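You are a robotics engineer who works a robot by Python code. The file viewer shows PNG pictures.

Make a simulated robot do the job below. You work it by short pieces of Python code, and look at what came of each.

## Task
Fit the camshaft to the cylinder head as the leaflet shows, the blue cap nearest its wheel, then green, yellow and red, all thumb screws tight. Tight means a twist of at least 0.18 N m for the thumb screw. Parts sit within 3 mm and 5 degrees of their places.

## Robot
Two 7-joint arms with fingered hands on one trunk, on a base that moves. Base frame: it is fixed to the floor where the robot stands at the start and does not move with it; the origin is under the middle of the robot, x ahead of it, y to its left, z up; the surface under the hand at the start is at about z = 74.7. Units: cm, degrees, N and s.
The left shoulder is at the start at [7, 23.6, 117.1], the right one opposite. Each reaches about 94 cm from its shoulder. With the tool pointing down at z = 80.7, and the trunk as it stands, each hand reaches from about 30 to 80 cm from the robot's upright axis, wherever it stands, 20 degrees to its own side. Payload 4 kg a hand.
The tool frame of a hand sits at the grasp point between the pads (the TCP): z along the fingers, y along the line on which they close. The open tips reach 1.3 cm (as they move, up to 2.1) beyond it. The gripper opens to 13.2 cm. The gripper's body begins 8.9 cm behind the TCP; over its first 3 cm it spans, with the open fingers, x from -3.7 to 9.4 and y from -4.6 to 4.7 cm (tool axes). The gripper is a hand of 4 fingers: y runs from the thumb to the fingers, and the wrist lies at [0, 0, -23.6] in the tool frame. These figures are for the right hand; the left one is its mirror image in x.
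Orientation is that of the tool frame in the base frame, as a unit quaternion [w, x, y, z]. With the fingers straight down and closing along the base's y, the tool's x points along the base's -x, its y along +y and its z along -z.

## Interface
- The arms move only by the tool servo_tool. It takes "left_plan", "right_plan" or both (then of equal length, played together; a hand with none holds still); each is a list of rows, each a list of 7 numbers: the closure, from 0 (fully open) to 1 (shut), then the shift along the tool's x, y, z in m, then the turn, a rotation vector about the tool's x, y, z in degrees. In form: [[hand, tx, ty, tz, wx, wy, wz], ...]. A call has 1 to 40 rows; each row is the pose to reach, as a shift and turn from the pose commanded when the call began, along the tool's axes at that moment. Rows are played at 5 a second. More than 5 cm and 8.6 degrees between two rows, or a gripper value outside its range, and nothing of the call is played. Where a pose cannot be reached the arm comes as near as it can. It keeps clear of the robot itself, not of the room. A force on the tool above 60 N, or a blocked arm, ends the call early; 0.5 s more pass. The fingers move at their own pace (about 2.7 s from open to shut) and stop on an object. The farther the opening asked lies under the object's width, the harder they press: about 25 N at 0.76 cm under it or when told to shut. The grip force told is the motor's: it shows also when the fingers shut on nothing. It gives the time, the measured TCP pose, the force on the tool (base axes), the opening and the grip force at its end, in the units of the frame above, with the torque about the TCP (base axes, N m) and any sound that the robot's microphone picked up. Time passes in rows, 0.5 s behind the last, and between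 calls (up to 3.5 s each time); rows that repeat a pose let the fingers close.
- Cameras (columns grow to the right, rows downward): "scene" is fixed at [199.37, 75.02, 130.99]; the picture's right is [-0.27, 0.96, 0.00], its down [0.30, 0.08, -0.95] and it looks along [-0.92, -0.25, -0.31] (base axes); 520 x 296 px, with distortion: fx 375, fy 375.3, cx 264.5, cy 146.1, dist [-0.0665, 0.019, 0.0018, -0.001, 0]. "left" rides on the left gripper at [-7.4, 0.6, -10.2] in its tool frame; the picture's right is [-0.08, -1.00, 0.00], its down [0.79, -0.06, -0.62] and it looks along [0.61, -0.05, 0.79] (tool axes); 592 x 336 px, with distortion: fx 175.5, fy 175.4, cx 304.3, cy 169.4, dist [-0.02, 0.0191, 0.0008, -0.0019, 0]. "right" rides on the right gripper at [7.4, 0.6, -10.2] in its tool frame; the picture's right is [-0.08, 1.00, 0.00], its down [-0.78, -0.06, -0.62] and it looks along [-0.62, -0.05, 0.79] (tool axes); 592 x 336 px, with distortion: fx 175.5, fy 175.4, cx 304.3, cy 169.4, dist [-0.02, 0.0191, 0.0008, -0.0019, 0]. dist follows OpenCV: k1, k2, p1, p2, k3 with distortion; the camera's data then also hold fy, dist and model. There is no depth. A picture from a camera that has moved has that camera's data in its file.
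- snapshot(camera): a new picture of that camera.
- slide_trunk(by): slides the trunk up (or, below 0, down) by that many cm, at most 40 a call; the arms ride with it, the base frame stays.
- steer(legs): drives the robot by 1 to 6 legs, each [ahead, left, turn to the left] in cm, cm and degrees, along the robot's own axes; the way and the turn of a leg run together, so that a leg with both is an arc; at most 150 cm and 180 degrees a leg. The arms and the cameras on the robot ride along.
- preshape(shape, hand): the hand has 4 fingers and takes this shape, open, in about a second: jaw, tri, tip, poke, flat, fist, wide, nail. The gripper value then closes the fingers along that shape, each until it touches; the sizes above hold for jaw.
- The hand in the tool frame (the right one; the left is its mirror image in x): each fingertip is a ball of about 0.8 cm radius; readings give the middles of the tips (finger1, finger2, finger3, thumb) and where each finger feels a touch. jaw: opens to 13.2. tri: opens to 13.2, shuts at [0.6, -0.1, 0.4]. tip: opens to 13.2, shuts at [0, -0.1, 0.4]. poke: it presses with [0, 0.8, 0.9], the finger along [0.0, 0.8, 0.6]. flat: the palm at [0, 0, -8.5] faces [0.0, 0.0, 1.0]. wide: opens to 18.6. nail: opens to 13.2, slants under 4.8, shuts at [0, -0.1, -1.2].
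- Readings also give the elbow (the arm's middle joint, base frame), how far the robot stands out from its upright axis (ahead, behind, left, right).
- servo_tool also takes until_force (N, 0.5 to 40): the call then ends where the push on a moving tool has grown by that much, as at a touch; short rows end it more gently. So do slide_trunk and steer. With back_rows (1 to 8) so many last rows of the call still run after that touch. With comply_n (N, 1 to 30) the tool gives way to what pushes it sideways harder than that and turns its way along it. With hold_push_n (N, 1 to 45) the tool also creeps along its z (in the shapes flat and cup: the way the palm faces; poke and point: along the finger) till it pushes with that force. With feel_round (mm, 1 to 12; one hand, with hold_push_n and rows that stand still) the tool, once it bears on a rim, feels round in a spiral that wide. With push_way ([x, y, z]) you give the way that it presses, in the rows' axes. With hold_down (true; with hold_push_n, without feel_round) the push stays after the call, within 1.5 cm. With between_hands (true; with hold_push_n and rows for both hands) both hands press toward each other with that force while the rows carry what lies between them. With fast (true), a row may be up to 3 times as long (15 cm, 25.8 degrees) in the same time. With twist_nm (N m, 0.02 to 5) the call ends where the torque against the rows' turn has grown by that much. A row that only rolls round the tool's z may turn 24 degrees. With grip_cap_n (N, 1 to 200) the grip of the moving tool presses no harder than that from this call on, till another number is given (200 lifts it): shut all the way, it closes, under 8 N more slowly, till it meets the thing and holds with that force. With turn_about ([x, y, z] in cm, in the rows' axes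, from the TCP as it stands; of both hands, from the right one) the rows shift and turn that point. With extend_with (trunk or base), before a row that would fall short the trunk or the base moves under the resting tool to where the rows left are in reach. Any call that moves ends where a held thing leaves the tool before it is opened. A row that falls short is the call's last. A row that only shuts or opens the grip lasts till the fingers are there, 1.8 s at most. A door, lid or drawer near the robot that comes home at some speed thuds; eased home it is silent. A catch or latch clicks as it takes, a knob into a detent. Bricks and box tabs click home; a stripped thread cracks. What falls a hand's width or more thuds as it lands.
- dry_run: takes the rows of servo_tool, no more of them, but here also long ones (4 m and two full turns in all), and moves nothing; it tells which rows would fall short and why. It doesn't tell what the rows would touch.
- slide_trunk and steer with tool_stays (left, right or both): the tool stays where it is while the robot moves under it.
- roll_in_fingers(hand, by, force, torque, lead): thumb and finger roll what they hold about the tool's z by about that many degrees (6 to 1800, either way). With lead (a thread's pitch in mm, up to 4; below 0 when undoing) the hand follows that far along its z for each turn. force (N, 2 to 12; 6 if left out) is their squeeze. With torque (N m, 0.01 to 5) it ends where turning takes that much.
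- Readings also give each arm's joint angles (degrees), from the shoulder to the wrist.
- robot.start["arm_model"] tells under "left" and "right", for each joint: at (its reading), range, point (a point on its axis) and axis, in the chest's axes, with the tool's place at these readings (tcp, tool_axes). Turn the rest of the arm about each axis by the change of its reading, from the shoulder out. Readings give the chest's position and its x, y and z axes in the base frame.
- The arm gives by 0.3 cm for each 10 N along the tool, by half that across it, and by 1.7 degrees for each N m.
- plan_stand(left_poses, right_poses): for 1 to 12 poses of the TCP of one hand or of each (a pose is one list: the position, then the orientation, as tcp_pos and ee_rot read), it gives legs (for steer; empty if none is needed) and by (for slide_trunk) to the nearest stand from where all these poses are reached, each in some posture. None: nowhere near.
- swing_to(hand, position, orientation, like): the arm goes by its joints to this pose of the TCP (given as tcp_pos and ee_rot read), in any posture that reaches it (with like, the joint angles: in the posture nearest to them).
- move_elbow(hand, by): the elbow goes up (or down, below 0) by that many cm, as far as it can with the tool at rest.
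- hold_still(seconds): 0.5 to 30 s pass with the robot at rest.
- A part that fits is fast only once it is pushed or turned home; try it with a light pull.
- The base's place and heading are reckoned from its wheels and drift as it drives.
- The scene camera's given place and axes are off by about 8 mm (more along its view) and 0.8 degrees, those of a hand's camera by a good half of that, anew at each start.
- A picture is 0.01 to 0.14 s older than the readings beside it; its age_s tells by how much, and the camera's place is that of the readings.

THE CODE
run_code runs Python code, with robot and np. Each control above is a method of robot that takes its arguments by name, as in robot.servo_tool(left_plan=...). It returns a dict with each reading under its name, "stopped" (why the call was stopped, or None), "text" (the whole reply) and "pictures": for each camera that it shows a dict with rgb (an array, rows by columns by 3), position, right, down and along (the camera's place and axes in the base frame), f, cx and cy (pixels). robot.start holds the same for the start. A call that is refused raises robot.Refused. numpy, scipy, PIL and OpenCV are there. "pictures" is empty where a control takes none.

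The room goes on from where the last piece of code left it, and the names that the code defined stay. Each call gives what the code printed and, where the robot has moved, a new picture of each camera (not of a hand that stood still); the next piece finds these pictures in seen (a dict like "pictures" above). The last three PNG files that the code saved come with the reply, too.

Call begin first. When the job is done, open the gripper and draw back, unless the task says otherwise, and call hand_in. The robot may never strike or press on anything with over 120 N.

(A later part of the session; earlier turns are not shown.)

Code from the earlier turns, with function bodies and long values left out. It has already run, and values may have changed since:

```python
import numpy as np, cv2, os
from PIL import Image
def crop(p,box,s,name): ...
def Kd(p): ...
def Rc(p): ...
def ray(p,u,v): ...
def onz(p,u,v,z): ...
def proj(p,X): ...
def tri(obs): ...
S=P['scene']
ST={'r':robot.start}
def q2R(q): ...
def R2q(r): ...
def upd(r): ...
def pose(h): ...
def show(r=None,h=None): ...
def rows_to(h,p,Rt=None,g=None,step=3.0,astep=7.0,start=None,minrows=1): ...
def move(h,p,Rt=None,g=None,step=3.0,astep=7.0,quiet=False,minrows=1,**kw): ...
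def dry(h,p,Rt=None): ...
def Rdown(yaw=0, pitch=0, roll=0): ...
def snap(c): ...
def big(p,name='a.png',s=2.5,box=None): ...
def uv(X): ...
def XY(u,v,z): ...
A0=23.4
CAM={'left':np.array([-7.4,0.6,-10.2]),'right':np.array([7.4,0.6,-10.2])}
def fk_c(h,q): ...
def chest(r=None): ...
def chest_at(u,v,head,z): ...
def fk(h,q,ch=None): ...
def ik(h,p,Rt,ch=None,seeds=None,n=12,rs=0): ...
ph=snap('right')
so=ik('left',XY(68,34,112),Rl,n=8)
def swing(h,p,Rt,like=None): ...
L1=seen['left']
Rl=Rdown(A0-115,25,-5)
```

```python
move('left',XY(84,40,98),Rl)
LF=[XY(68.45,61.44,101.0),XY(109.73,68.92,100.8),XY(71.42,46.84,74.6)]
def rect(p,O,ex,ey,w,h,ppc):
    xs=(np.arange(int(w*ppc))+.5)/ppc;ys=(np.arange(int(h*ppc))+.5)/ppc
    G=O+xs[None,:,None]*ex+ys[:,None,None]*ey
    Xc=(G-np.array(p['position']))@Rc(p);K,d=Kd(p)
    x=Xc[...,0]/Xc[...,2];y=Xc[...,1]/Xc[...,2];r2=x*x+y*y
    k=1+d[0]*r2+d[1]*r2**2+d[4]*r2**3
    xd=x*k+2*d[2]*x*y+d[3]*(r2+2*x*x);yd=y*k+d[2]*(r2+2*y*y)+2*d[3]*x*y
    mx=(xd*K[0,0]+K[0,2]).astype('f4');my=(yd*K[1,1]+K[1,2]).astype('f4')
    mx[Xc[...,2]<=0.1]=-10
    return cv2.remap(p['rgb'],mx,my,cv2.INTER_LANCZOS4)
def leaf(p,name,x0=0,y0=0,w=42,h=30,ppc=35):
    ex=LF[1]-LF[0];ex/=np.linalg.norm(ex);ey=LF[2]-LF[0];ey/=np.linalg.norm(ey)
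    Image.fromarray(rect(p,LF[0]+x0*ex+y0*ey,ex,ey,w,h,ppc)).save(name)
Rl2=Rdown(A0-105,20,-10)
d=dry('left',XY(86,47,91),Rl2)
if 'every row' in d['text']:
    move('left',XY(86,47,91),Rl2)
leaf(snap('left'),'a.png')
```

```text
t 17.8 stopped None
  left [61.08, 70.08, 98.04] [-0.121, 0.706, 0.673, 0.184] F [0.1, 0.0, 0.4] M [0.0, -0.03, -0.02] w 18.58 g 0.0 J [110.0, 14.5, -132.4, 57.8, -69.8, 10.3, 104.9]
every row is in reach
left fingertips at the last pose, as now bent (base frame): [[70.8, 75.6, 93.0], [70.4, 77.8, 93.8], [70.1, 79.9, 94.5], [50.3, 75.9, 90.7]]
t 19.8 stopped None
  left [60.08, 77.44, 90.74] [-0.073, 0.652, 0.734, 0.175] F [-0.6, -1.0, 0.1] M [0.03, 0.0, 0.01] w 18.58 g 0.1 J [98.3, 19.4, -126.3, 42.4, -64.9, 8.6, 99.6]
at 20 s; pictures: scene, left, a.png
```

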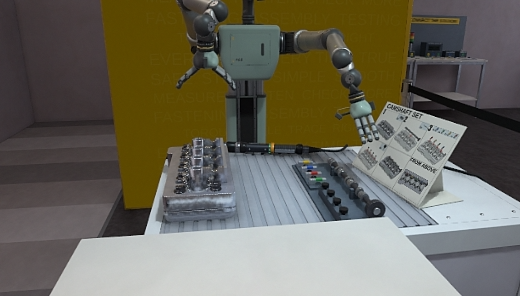

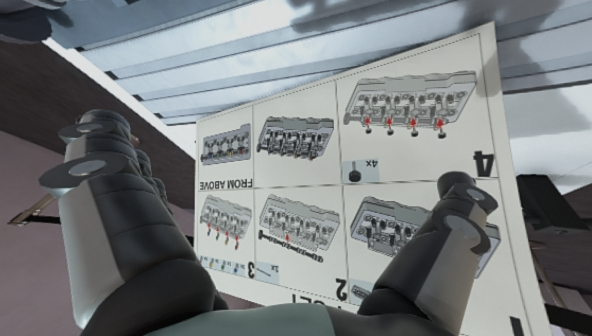

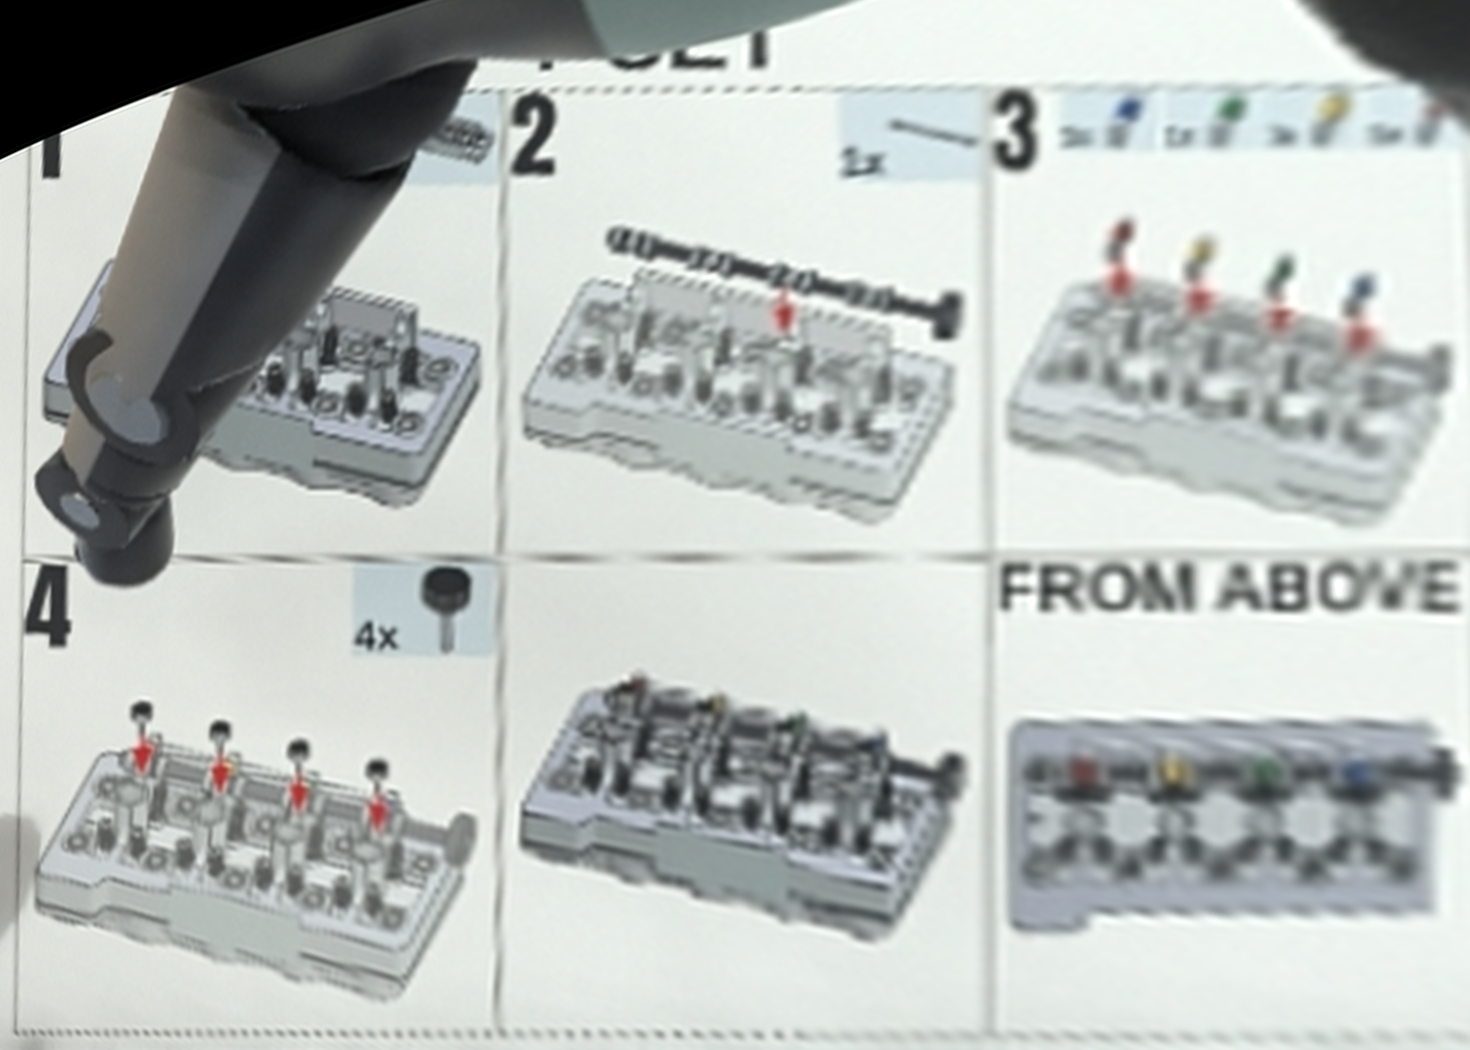

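```python
Rl3=Rdown(A0-105,22,-22)
for p_ in [XY(97,50,86),XY(95,49,87),XY(97,52,91)]:
    dry('left',p_,Rl3)
nL=np.cross(LF[2]-LF[0],LF[1]-LF[0]);nL/=np.linalg.norm(nL);print(uv(nL))
def tips(h,p,Rt): return np.array(p)+Rt.apply(ST['r'][h+'_fingertips'])
for p_ in [XY(97,50,86),XY(95,49,87),XY(97,52,91)]:
    print((tips('left',p_,Rl3)-LF[0])@nL,(p_+Rl3.apply(CAM['left'])-LF[0])@nL,uv(p_+Rl3.apply(CAM['left'])))
```

```text
left hand would fall short: row 5 (row 5: the arm is stretched; short by 2.6 cm and 2.0 degrees; the last pose is in reach with the trunk moved by -15.0 cm; with extend_with the robot looks for a place from which the rows are in reach)
left fingertips at the last pose, as now bent (base frame): [[79.1, 81.6, 90.0], [78.8, 83.7, 90.9], [78.5, 85.8, 91.8], [59.5, 83.7, 84.0]]
every row is in reach
left fingertips at the last pose, as now bent (base frame): [[77.7, 79.9, 91.0], [77.4, 82.0, 91.9], [77.1, 84.1, 92.7], [58.1, 82.0, 85.0]]
left hand would fall short: row 5 (row 5: the arm is stretched; short by 1.9 cm and 2.0 degrees; no clear posture reaches the last pose from here; it does with the base 10.0 cm ahead and 0.0 to the left; with extend_with the robot looks for a place from which the rows are in reach)
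left fingertips at the last pose, as now bent (base frame): [[78.3, 83.4, 95.0], [78.0, 85.5, 95.9], [77.7, 87.6, 96.8], [58.7, 85.5, 89.0]]
[ 0.16 -0.86  0.49]
[15.34 14.11 12.9   1.4 ] 17.00487602706839 [91.13 40.71 92.2 ]
[16.37 15.14 13.93  2.43] 18.037668129825644 [89.13 39.71 93.2 ]
[16.08 14.85 13.64  2.15] 17.748905749844436 [91.13 42.71 97.2 ]
at 20 s; pictures: scene
```

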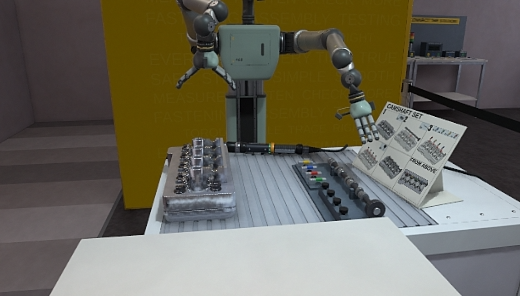

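```python
move('left',XY(86,44,91),Rl2)
upd(robot.preshape(shape='jaw',hand='left'))
p_=XY(95,48.5,87.5)
print((tips('left',p_,Rl3)-LF[0])@nL)
move('left',p_,Rl3)
pl=snap('left');leaf(pl,'a.png',14,2,28,28,45)
```

```text
t 20.7 stopped None
  left [61.85, 74.36, 91.24] [-0.075, 0.652, 0.733, 0.181] F [-0.6, -1.3, 0.1] M [-0.02, 0.07, 0.02] w 18.58 g 0.1 J [98.3, 16.7, -124.7, 43.1, -66.5, 6.8, 102.3]
[14.39 13.13 11.83  3.65]
t 25.8 stopped None
  left [68.01, 82.54, 87.09] [-0.023, 0.657, 0.707, 0.261] F [-0.5, -0.2, 0.3] M [0.01, 0.02, 0.01] w 13.14 g 0.1 J [71.6, 13.6, -26.6, 15.3, -24.3, -53.3, 6.5]
at 26 s; pictures: scene, left, a.png
```

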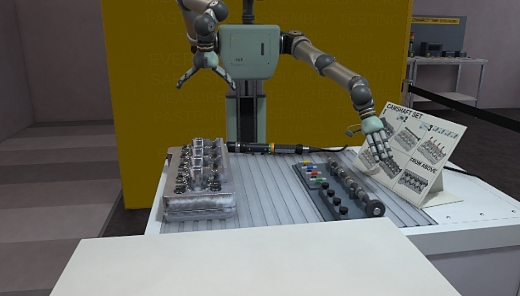

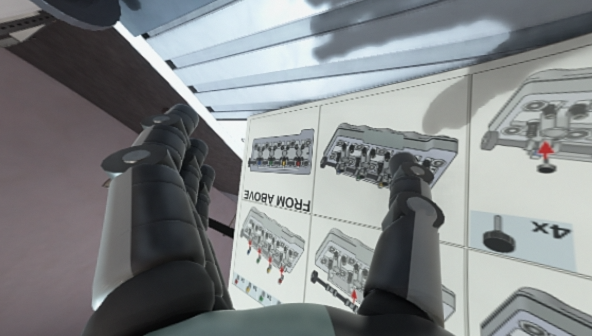

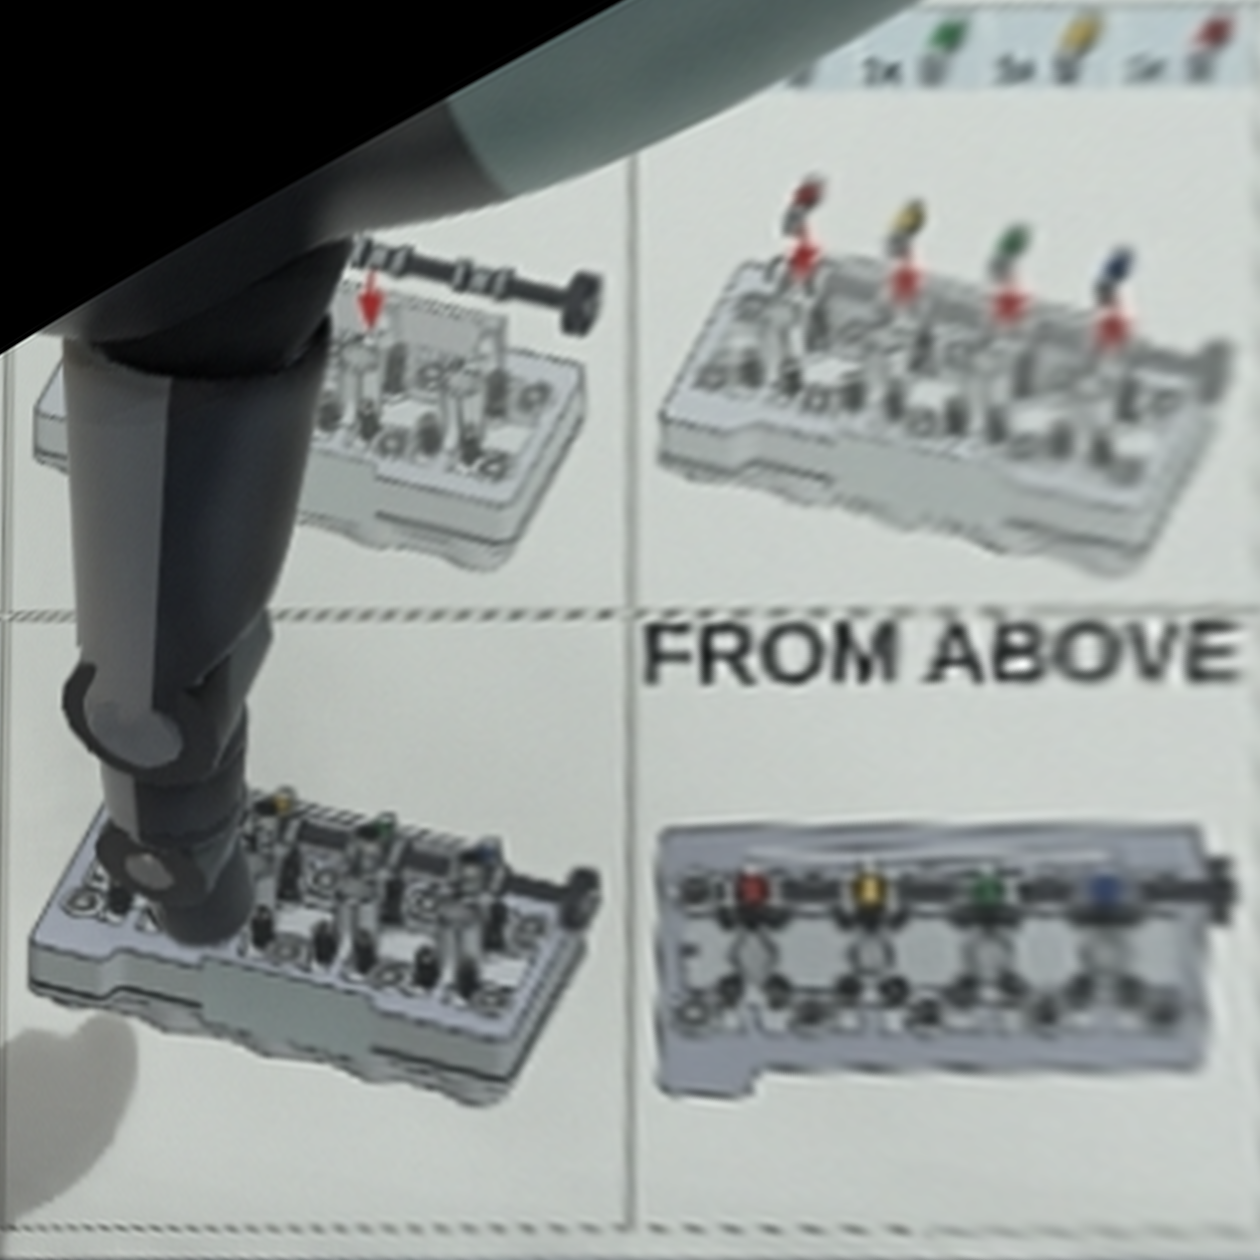

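```python
move('left',XY(86,40,92),Rdown(A0-100,12,-12))
Rt=Rdown(A0-90,0,0)
d=dry('left',XY(80,30,90),Rt)
if 'every row' in d['text']: move('left',XY(80,30,90),Rt)
pt1=snap('left');big(pt1,'a.png',2.5)
```

```text
t 27.3 stopped None
  left [62.75, 70.77, 92.05] [-0.016, 0.623, 0.767, 0.153] F [0.7, -0.4, 0.5] M [0.03, 0.02, 0.01] w 13.14 g 0.1 J [61.8, 10.2, -0.8, 44.8, -70.9, -91.8, 49.9]
every row is in reach
left fingertips at the last pose, as now bent (base frame): [[69.4, 60.0, 89.7], [68.4, 62.1, 89.7], [67.5, 64.2, 89.7], [54.7, 56.1, 89.9]]
t 28.9 stopped None
  left [61.22, 59.1, 90.27] [-0.001, 0.548, 0.836, -0.003] F [-0.5, 0.8, -0.1] M [-0.04, 0.02, 0.0] w 13.14 g 0.1 J [55.4, -7.1, 19.6, 53.7, -51.2, -116.0, 41.1]
at 29 s; pictures: scene, left, a.png
```

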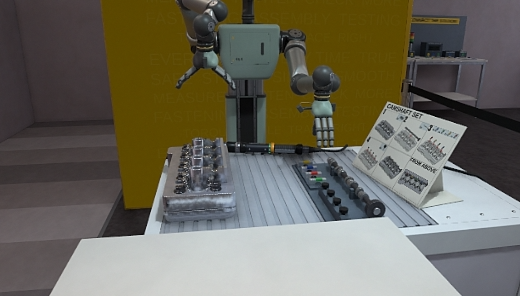

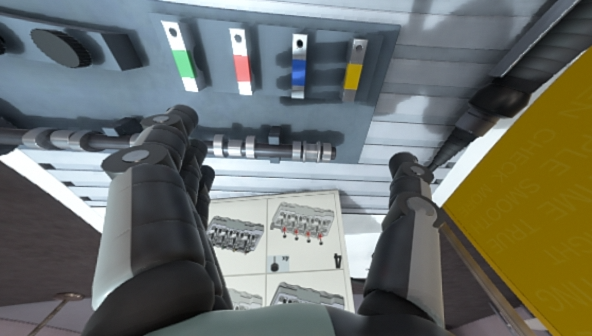

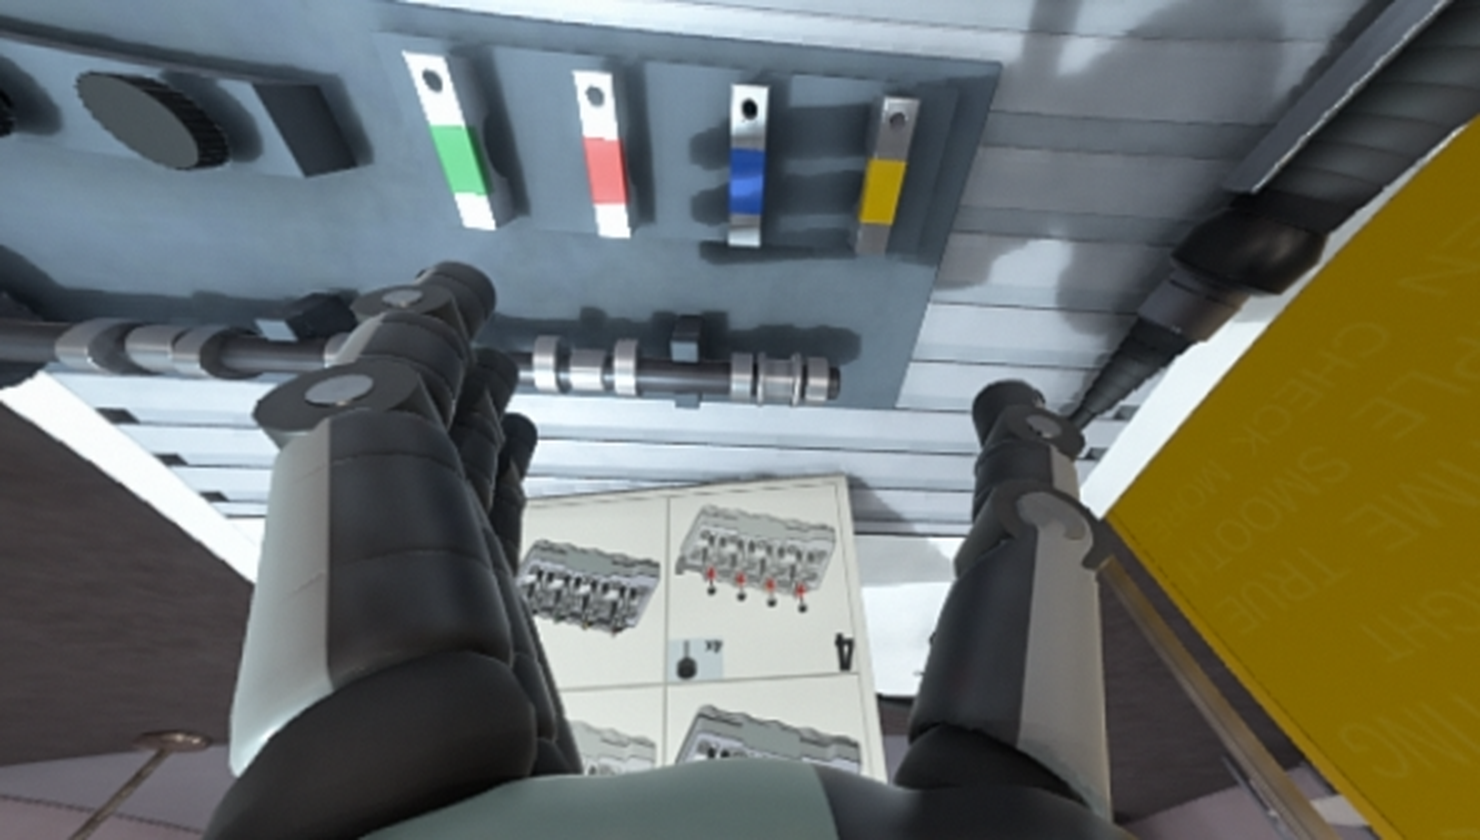

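```python
move('left',XY(72,36,90),Rdown(A0-90,0,0))
pt2=snap('left')
move('left',XY(62,38,104),Rdown(A0-90,0,-15))
Rr=Rdown(A0,0)
print(ik('right',XY(80,-8,98),Rr,n=8))
d=dry('right',XY(80,-8,98),Rr)
if 'every row' in d['text']: move('right',XY(80,-8,98),Rr)
ph1=snap('right');big(ph1,'a.png',2.5);big(pt2,'b.png',2.5)
```

```text
t 30.5 stopped None
  left [59.04, 59.7, 90.14] [0.003, 0.546, 0.838, 0.0] F [0.4, 0.5, 0.7] M [-0.02, 0.01, 0.01] w 13.14 g 0.1 J [46.1, -1.3, -1.1, 69.8, 0.5, -115.6, 0.2]
t 31.0 stopped None
  left [58.69, 59.8, 90.2] [0.006, 0.547, 0.837, 0.002] F [0.0, 0.2, 0.8] M [-0.01, 0.0, -0.03] w 13.14 g 0.0 J [45.5, -0.3, -3.5, 71.1, 6.1, -115.8, -3.9]
[(np.float64(11.414834948887744), array([ 110.27,    6.33, -135.59,   50.21,  -68.17,   42.43,   45.36]), array([ 51.3 , -16.22, 133.  ]))]
every row is in reach
right fingertips at the last pose, as now bent (base frame): [[70.5, 33.0, 99.3], [72.6, 33.9, 99.2], [74.7, 34.8, 99.2], [80.6, 15.1, 99.5]]
t 32.6 stopped None
  right [76.63, 24.68, 98.21] [-0.004, -0.202, 0.979, 0.002] F [-0.1, 0.1, 0.3] M [0.02, -0.02, -0.01] w 18.4 g 0.1 J [111.8, 6.6, -137.6, 52.6, -65.4, 44.2, 48.0]
at 33 s; pictures: scene, right, left, a.png, b.png
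```

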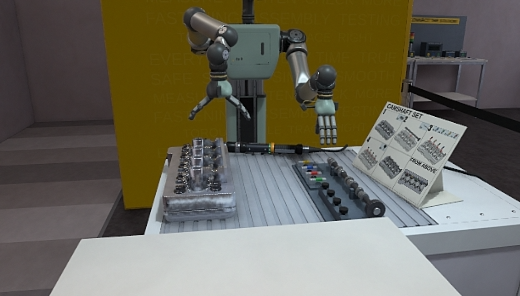

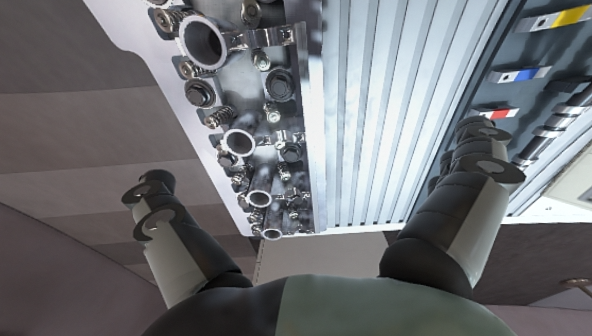

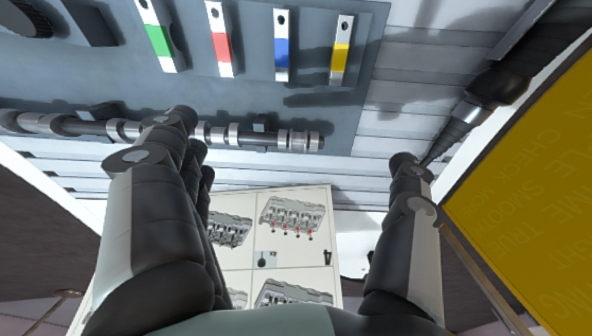

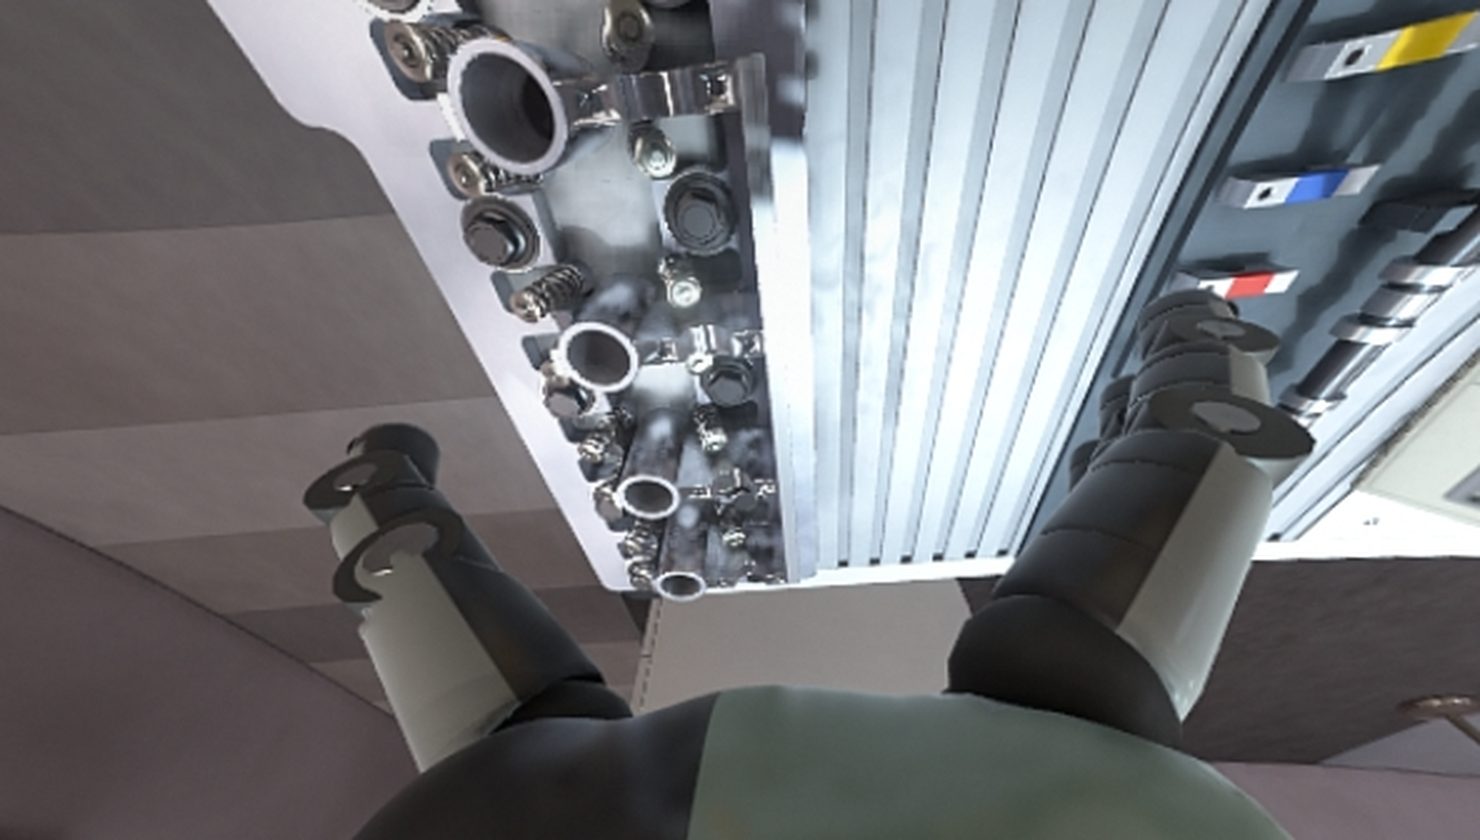

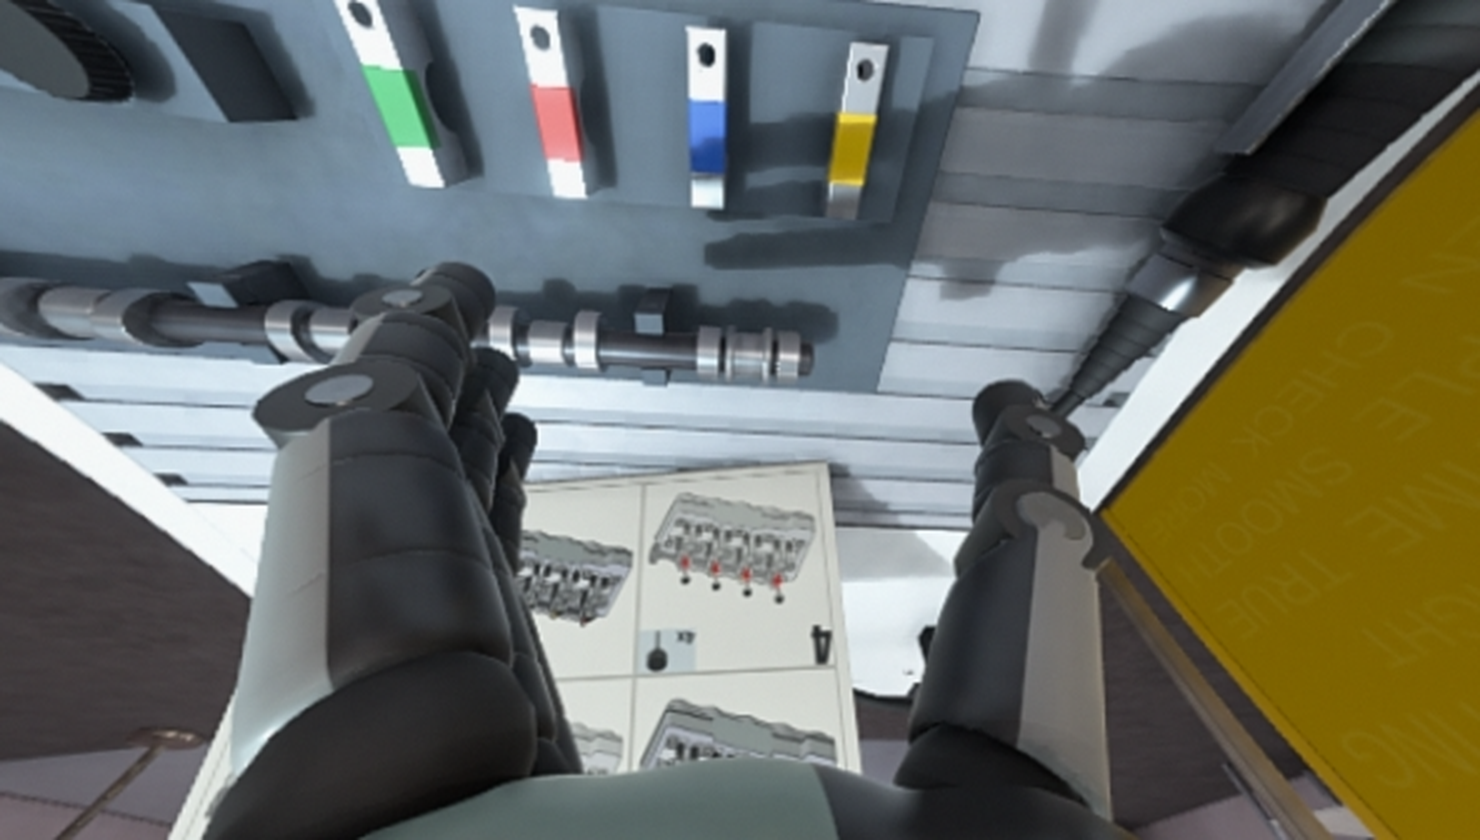

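```python
def extra(r):
    for l in r['text'].split('\n'):
        k=l.split(':')[0]
        if not (k.startswith('left_') or k.startswith('right_') or k in('time','trunk travel left (down, up)','robot x, y, heading','stands out','chest position','chest axes')) or 'touch' in l: print('  >>',l)
def show(r=None,h=None):
    r=r or ST['r']
    print('t',r['time'],'stopped',r['stopped'])
    for hh in ([h] if h else ['left','right']):
        print(' ',hh,'uv',uv(r[hh+'_tcp_pos']),r[hh+'_ee_rot'],'F',uv(r[hh+'_wrist_force']),'M',uv(r[hh+'_moment']),'w',r[hh+'_gripper_width'],'g',r[hh+'_grasp_force'],'J',r[hh+'_joint angles'])
    extra(r)
move('left',XY(79,32,97),Rdown(A0-90,0,-25))
so=ik('left',XY(66,36,108),Rdown(A0-90,0,0),n=10)
for o in so: print(o)
big(ph1,'a.png',8,(170,0,340,180))
for n,a,b in [('tube1',(282,118),(203,42)),('tube2',(290.5,170.5),(239.5,142)),('tube3',(295.5,209.5),(259.5,199)),('tube4',(300,240),(271.5,234))]:
    X,e=tri([(ph,*a),(ph1,*b)]);print(n,uv(X),e)
```

```text
t 34.0 stopped None
  left uv [79.15 32.   96.82] [0.12, 0.537, 0.815, 0.182] F [-0.18  0.84 -0.4 ] M [-0.03 -0.03  0.02] w 13.14 g 0.1 J [36.3, 0.5, -3.3, 95.1, 6.4, -106.0, -4.5]
  >> left joints allow a turn about the tool's z of: [220.0, -220.0]
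(np.float64(10.73756223320261), array([ 133.97,   32.67, -132.48,   92.32,  -73.26,   35.12,  139.77]), array([ 39.73,  48.92, 142.85]))
(np.float64(2.842170943040401e-14), array([-46.45, 147.  ,  48.33,  92.24, -73.98,  34.7 , 139.53]), array([ 39.81,  49.07, 142.64]))
tube1 [ 72.61 -16.56  88.45] [[0.1, -0.1], [-0.1, 0.3]]
tube2 [ 82.81 -16.19  88.89] [[-0.0, -0.2], [0.0, 0.3]]
tube3 [ 93.15 -16.17  88.78] [[0.1, 0.3], [-0.2, -0.5]]
tube4 [102.74 -15.99  89.17] [[-0.0, -0.1], [0.0, 0.0]]
at 34 s; pictures: scene, left, a.png
```

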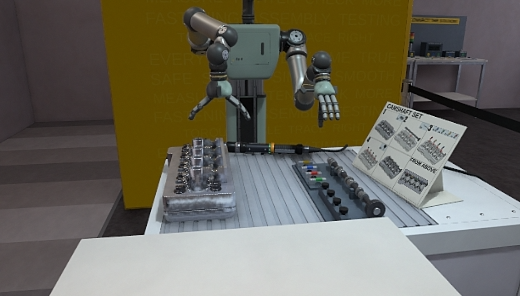

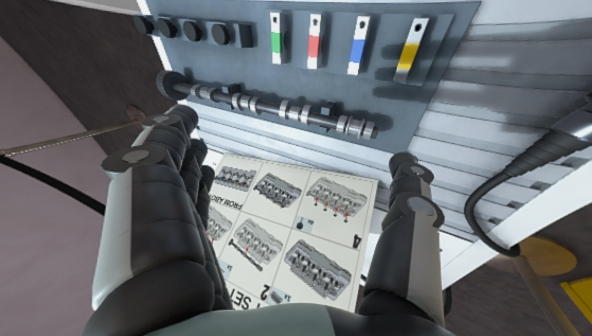

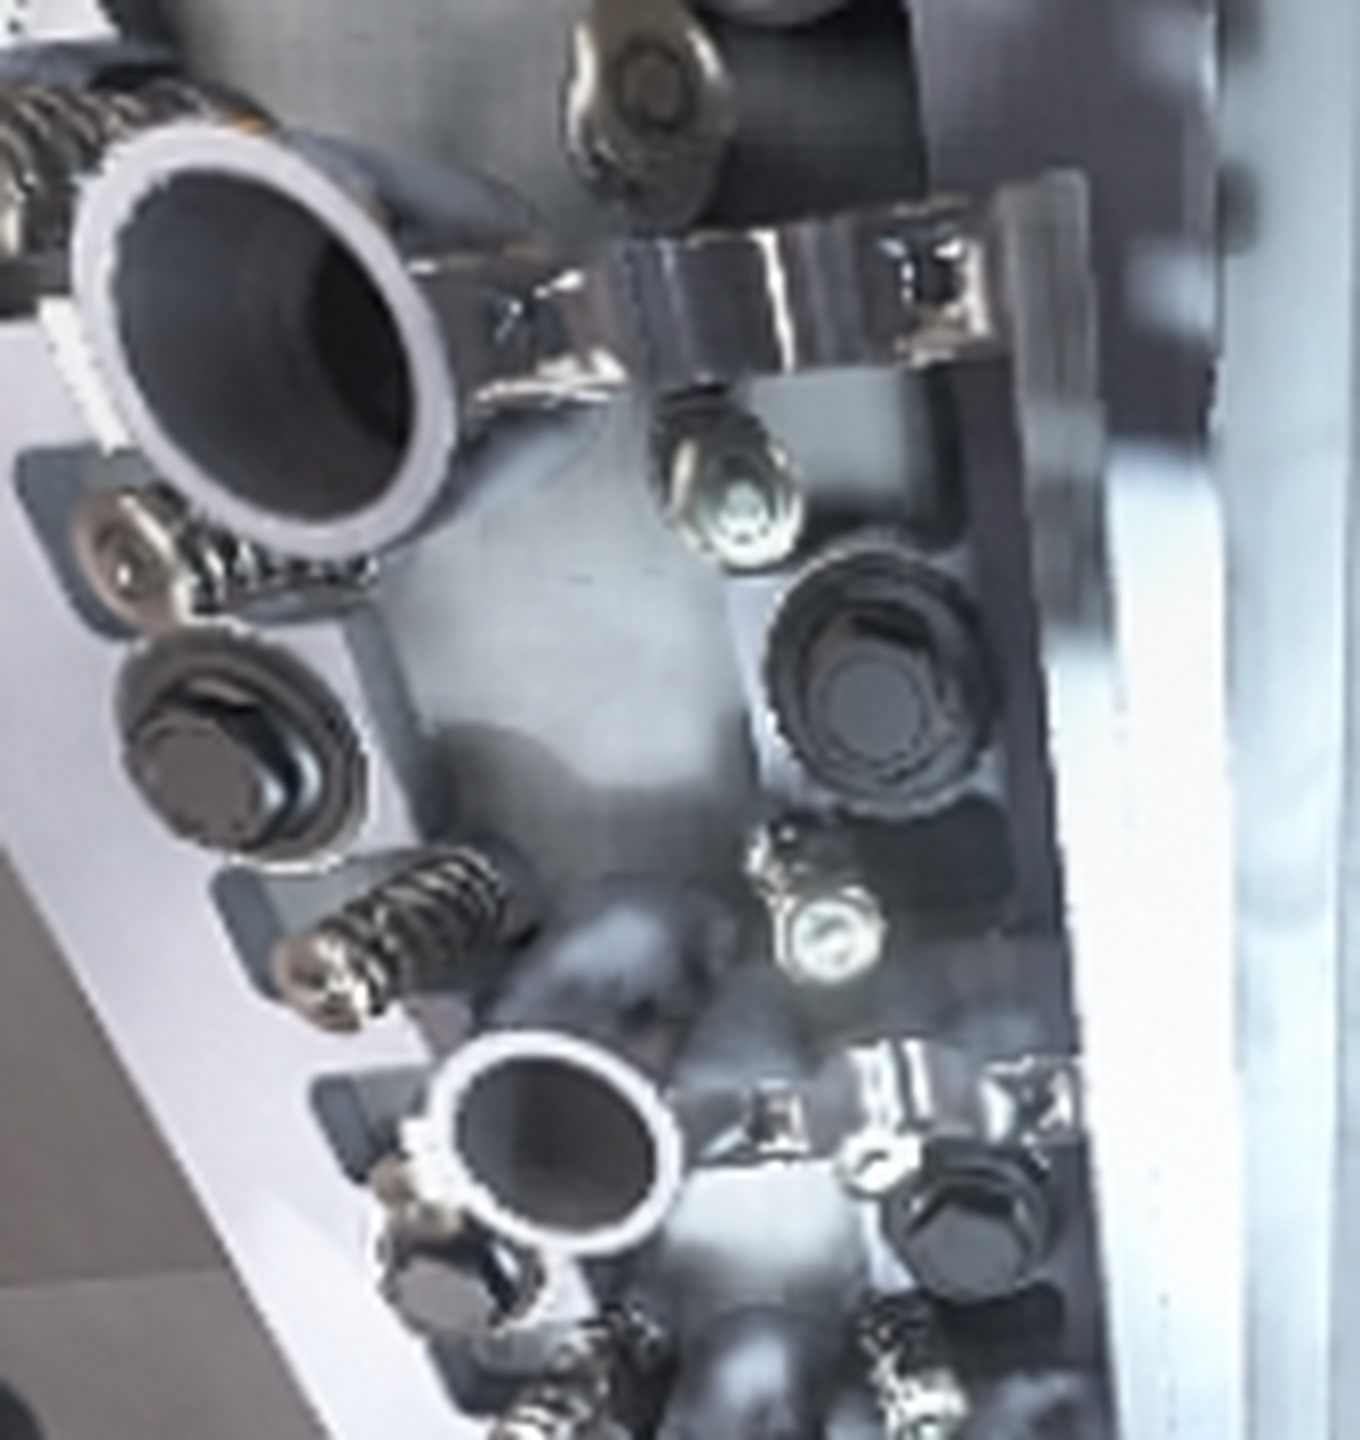

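```python
pt3=seen['left']
upd(robot.slide_trunk(by=10))
so=ik('left',XY(62,36,116),Rdown(A0-90,0,0),n=10)
print(so)
swing('left',XY(62,36,116),Rdown(A0-90,0,0),[134,33,-132,92,-73,35,139])
move('right',XY(68,-16,114),Rdown(A0,-10))
print(ST['r']['stands out'],uv(ST['r']['chest position']))
```

```text
[(np.float64(10.50718484154578), array([ 134.7 ,   39.12, -129.96,  103.84,  -73.49,   30.1 ,  145.76]), array([ 38.1 ,  52.22, 151.74])), (np.float64(3.259586330821179), array([-40.89, 143.74,  42.79, 104.91, -66.85,  32.88, 147.87]), array([ 37.4 ,  50.98, 153.77]))]
t 42.0 stopped None
  left uv [ 62.08  36.02 115.94] [0.001, 0.55, 0.835, -0.001] F [-0.36  0.92  0.8 ] M [ 0.01 -0.01 -0.01] w 13.14 g 0.1 J [134.4, 39.4, -128.9, 104.1, -74.3, 29.9, 145.6]
t 44.2 stopped None
  right uv [ 67.71 -15.99 114.17] [0.086, -0.199, 0.976, 0.016] F [-0.36  0.92  0.3 ] M [-0.02 -0.02 -0.01] w 18.4 g 0.0 J [129.8, 40.2, -125.6, 104.5, -69.8, 17.3, 61.9]
  >> right joints allow a turn about the tool's z of: [110.0, -240.0]
[60.9, 28.8, 52.0, 52.3] [ 10.48   8.14 132.99]
at 44 s; pictures: scene, right, left
```

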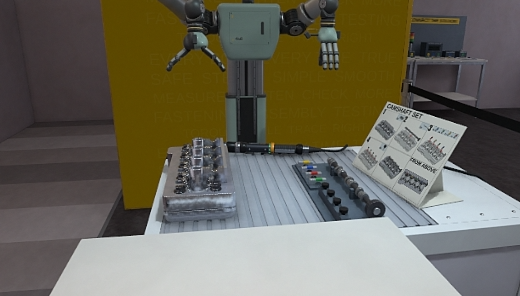

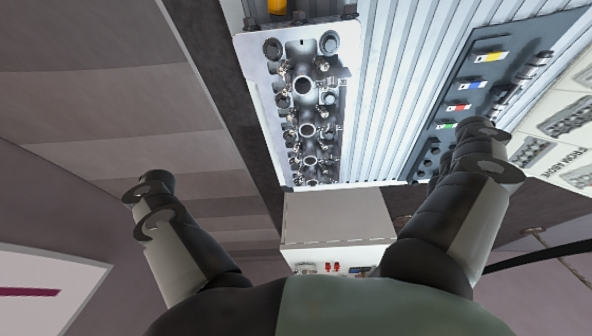

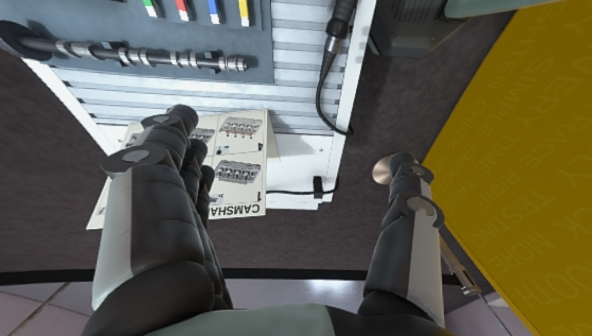

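```python
R2=seen['right']
for a,b in [((82,239),(281,246)),((388,217),(394,239))]:
    X,e=tri([(S,*a),(R2,*b)]);print(uv(X),e)
def base(): 
    b=ST['r']['robot x, y, heading'];return uv([b[0],b[1],0])[:2],b[2]-A0
def drive_to(u,v,hd=None,**kw):
    # straight leg(s): translate first (if asked), then turn
    b=ST['r']['robot x, y, heading'];d=XY(u,v,0)[:2]-np.array(b[:2]);a=np.radians(b[2])
    legs=[]
    if np.linalg.norm(d)>0.3: legs.append([float(d[0]*np.cos(a)+d[1]*np.sin(a)),float(-d[0]*np.sin(a)+d[1]*np.cos(a)),0.])
    if hd is not None and abs(hd+A0-b[2])>0.3: legs.append([0.,0.,float(hd+A0-b[2])])
    r=upd(robot.steer(legs=legs,**kw));print('base',base(),r['stopped']);extra(r);return r
drive_to(8,-68,45)
```

```text
[148.99 -34.94  93.09] [[4.1, 1.8], [-1.4, 0.9]]
[149.08  23.01  92.61] [[-5.2, 5.2], [3.0, 2.1]]
base (array([  8.93, -66.39]), 47.00000000000001) None
at 51 s; pictures: scene, right, left
```

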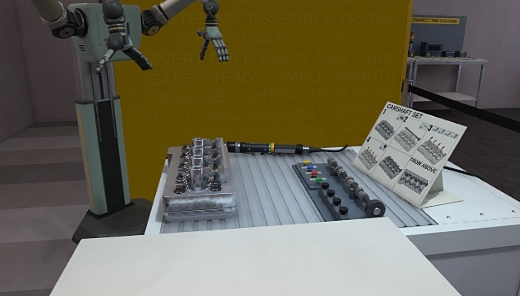

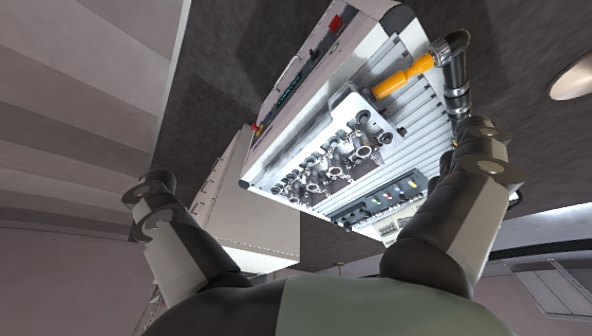

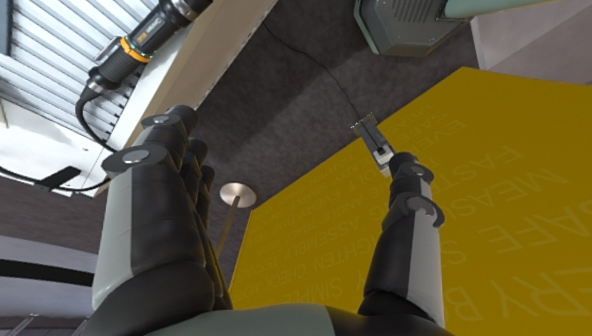

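```python
R3=seen['right'];L3=seen['left']
big(R3,'a.png',5,(200,0,480,260));big(L3,'b.png',5,(240,0,520,220))
print(uv(R3['position']),uv(L3['position']))
for p_ in [(366,118),(385,165),(300,55),(262,22)]: print(uv(onz(L3,*p_,0)))
```

```text
[ 59.47 -48.06 122.95] [ 30.65 -14.54 126.03]
[-37.21 -17.7    0.  ]
[-87.69  -9.93   0.  ]
[24.25 -6.02  0.  ]
[49.2  -0.02  0.  ]
at 51 s; pictures: a.png, b.png
```

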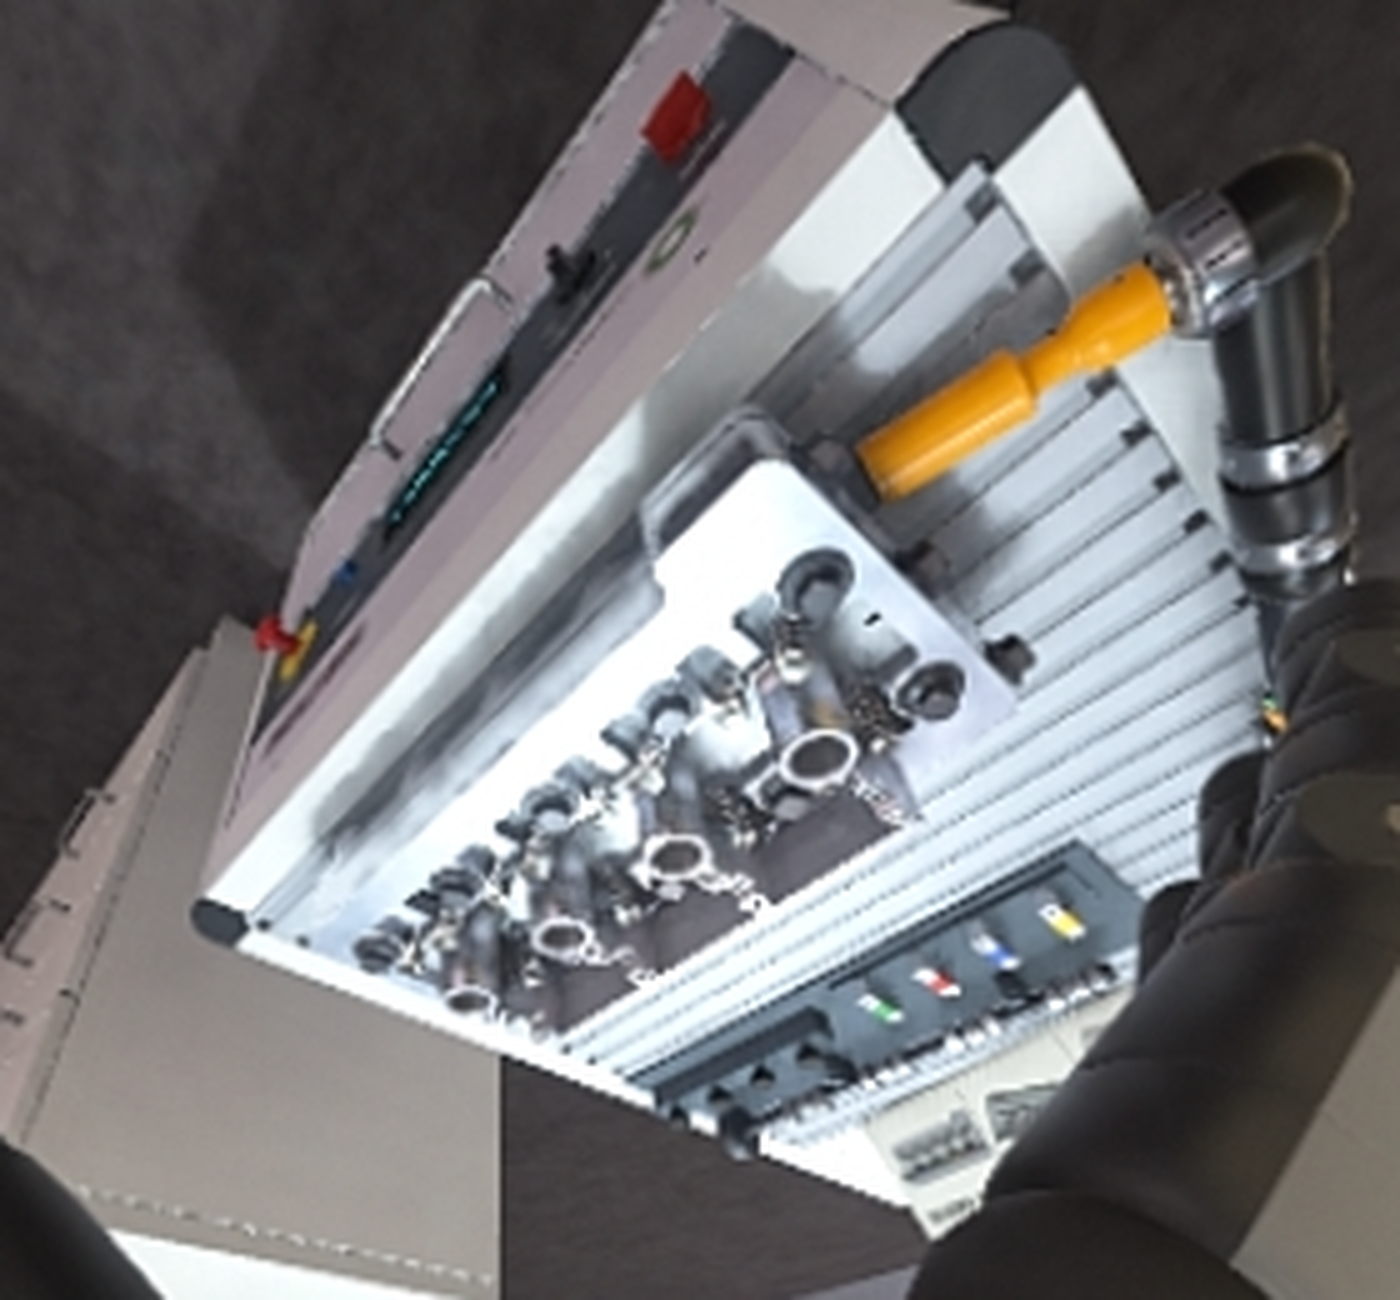

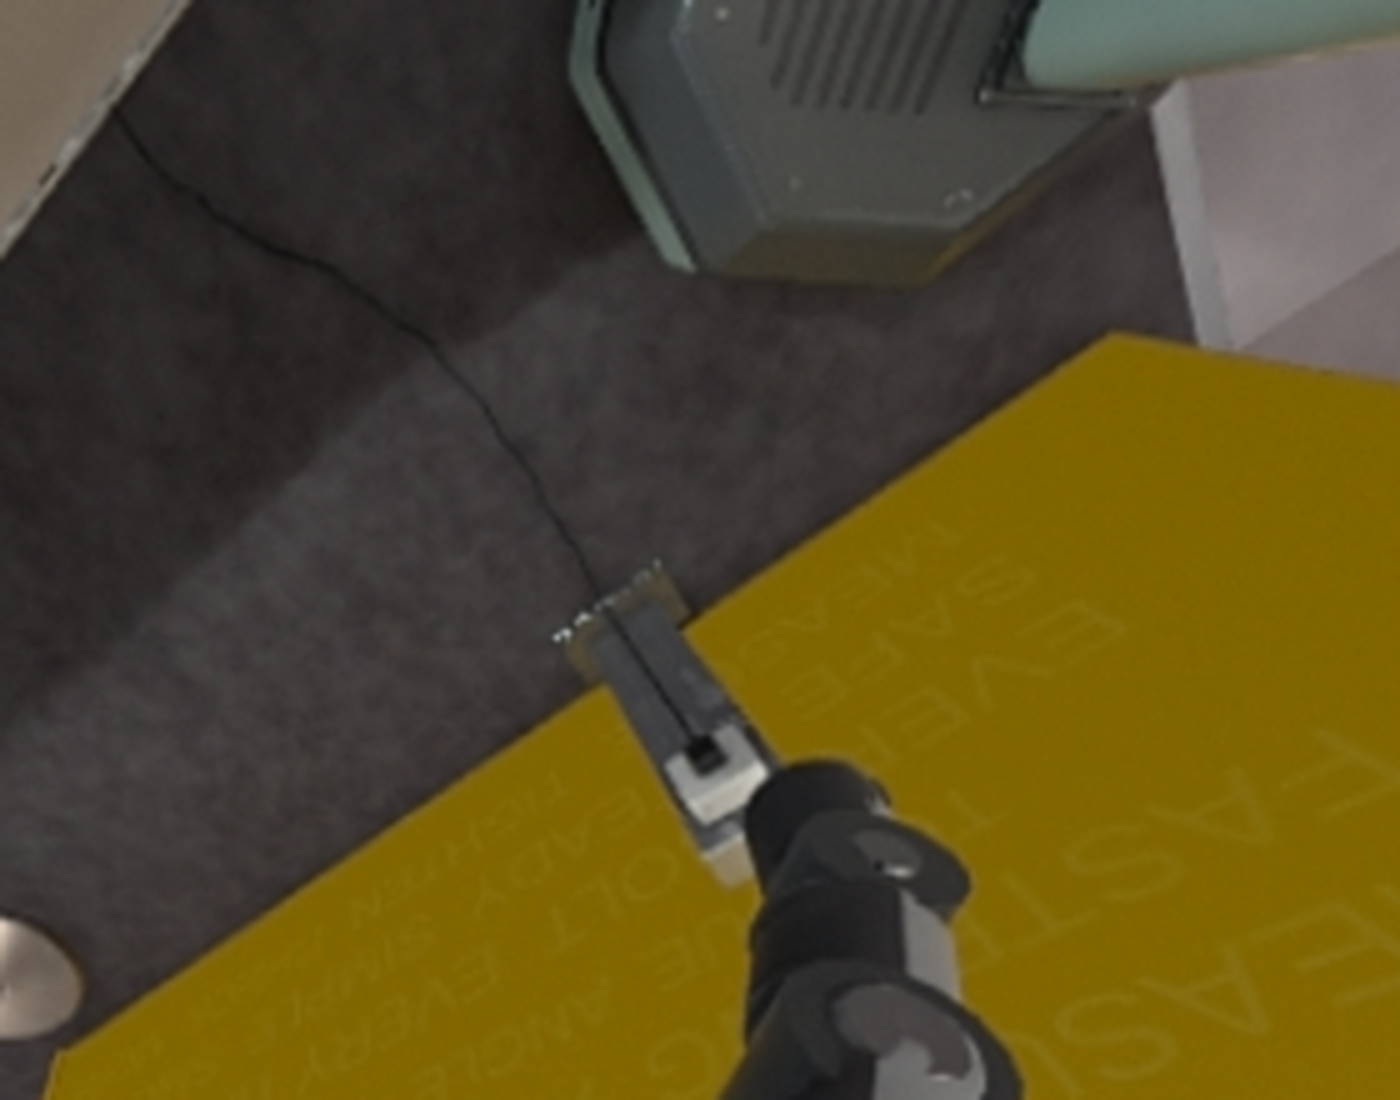

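```python
for p_ in [(333,0),(297,55),(261,108)]:
    print([uv(onz(R3,*p_,z)) for z in (0,8,15)])
for p_ in [(379,22),(240,183),(416,18)]: print(uv(onz(R3,*p_,74.7)))
drive_to(9,-68,90)
drive_to(88,-68)
```

```text
[array([ 55.53, -30.49,   0.  ]), array([ 55.79, -31.63,   8.  ]), array([ 56.01, -32.63,  15.  ])]
[array([ 86.12, -29.14,   0.  ]), array([ 84.39, -30.37,   8.  ]), array([ 82.87, -31.45,  15.  ])]
[array([130.91, -27.63,  -0.  ]), array([126.27, -28.96,   8.  ]), array([122.2 , -30.12,  15.  ])]
[ 53.71 -31.23  74.7 ]
[125.35 -28.38  74.7 ]
[ 48.31 -25.85  74.7 ]
base (array([  9.07, -68.  ]), 90.69999999999999) None
base (array([ 87.87, -68.47]), 90.4) None
at 59 s; pictures: scene, right, left
```

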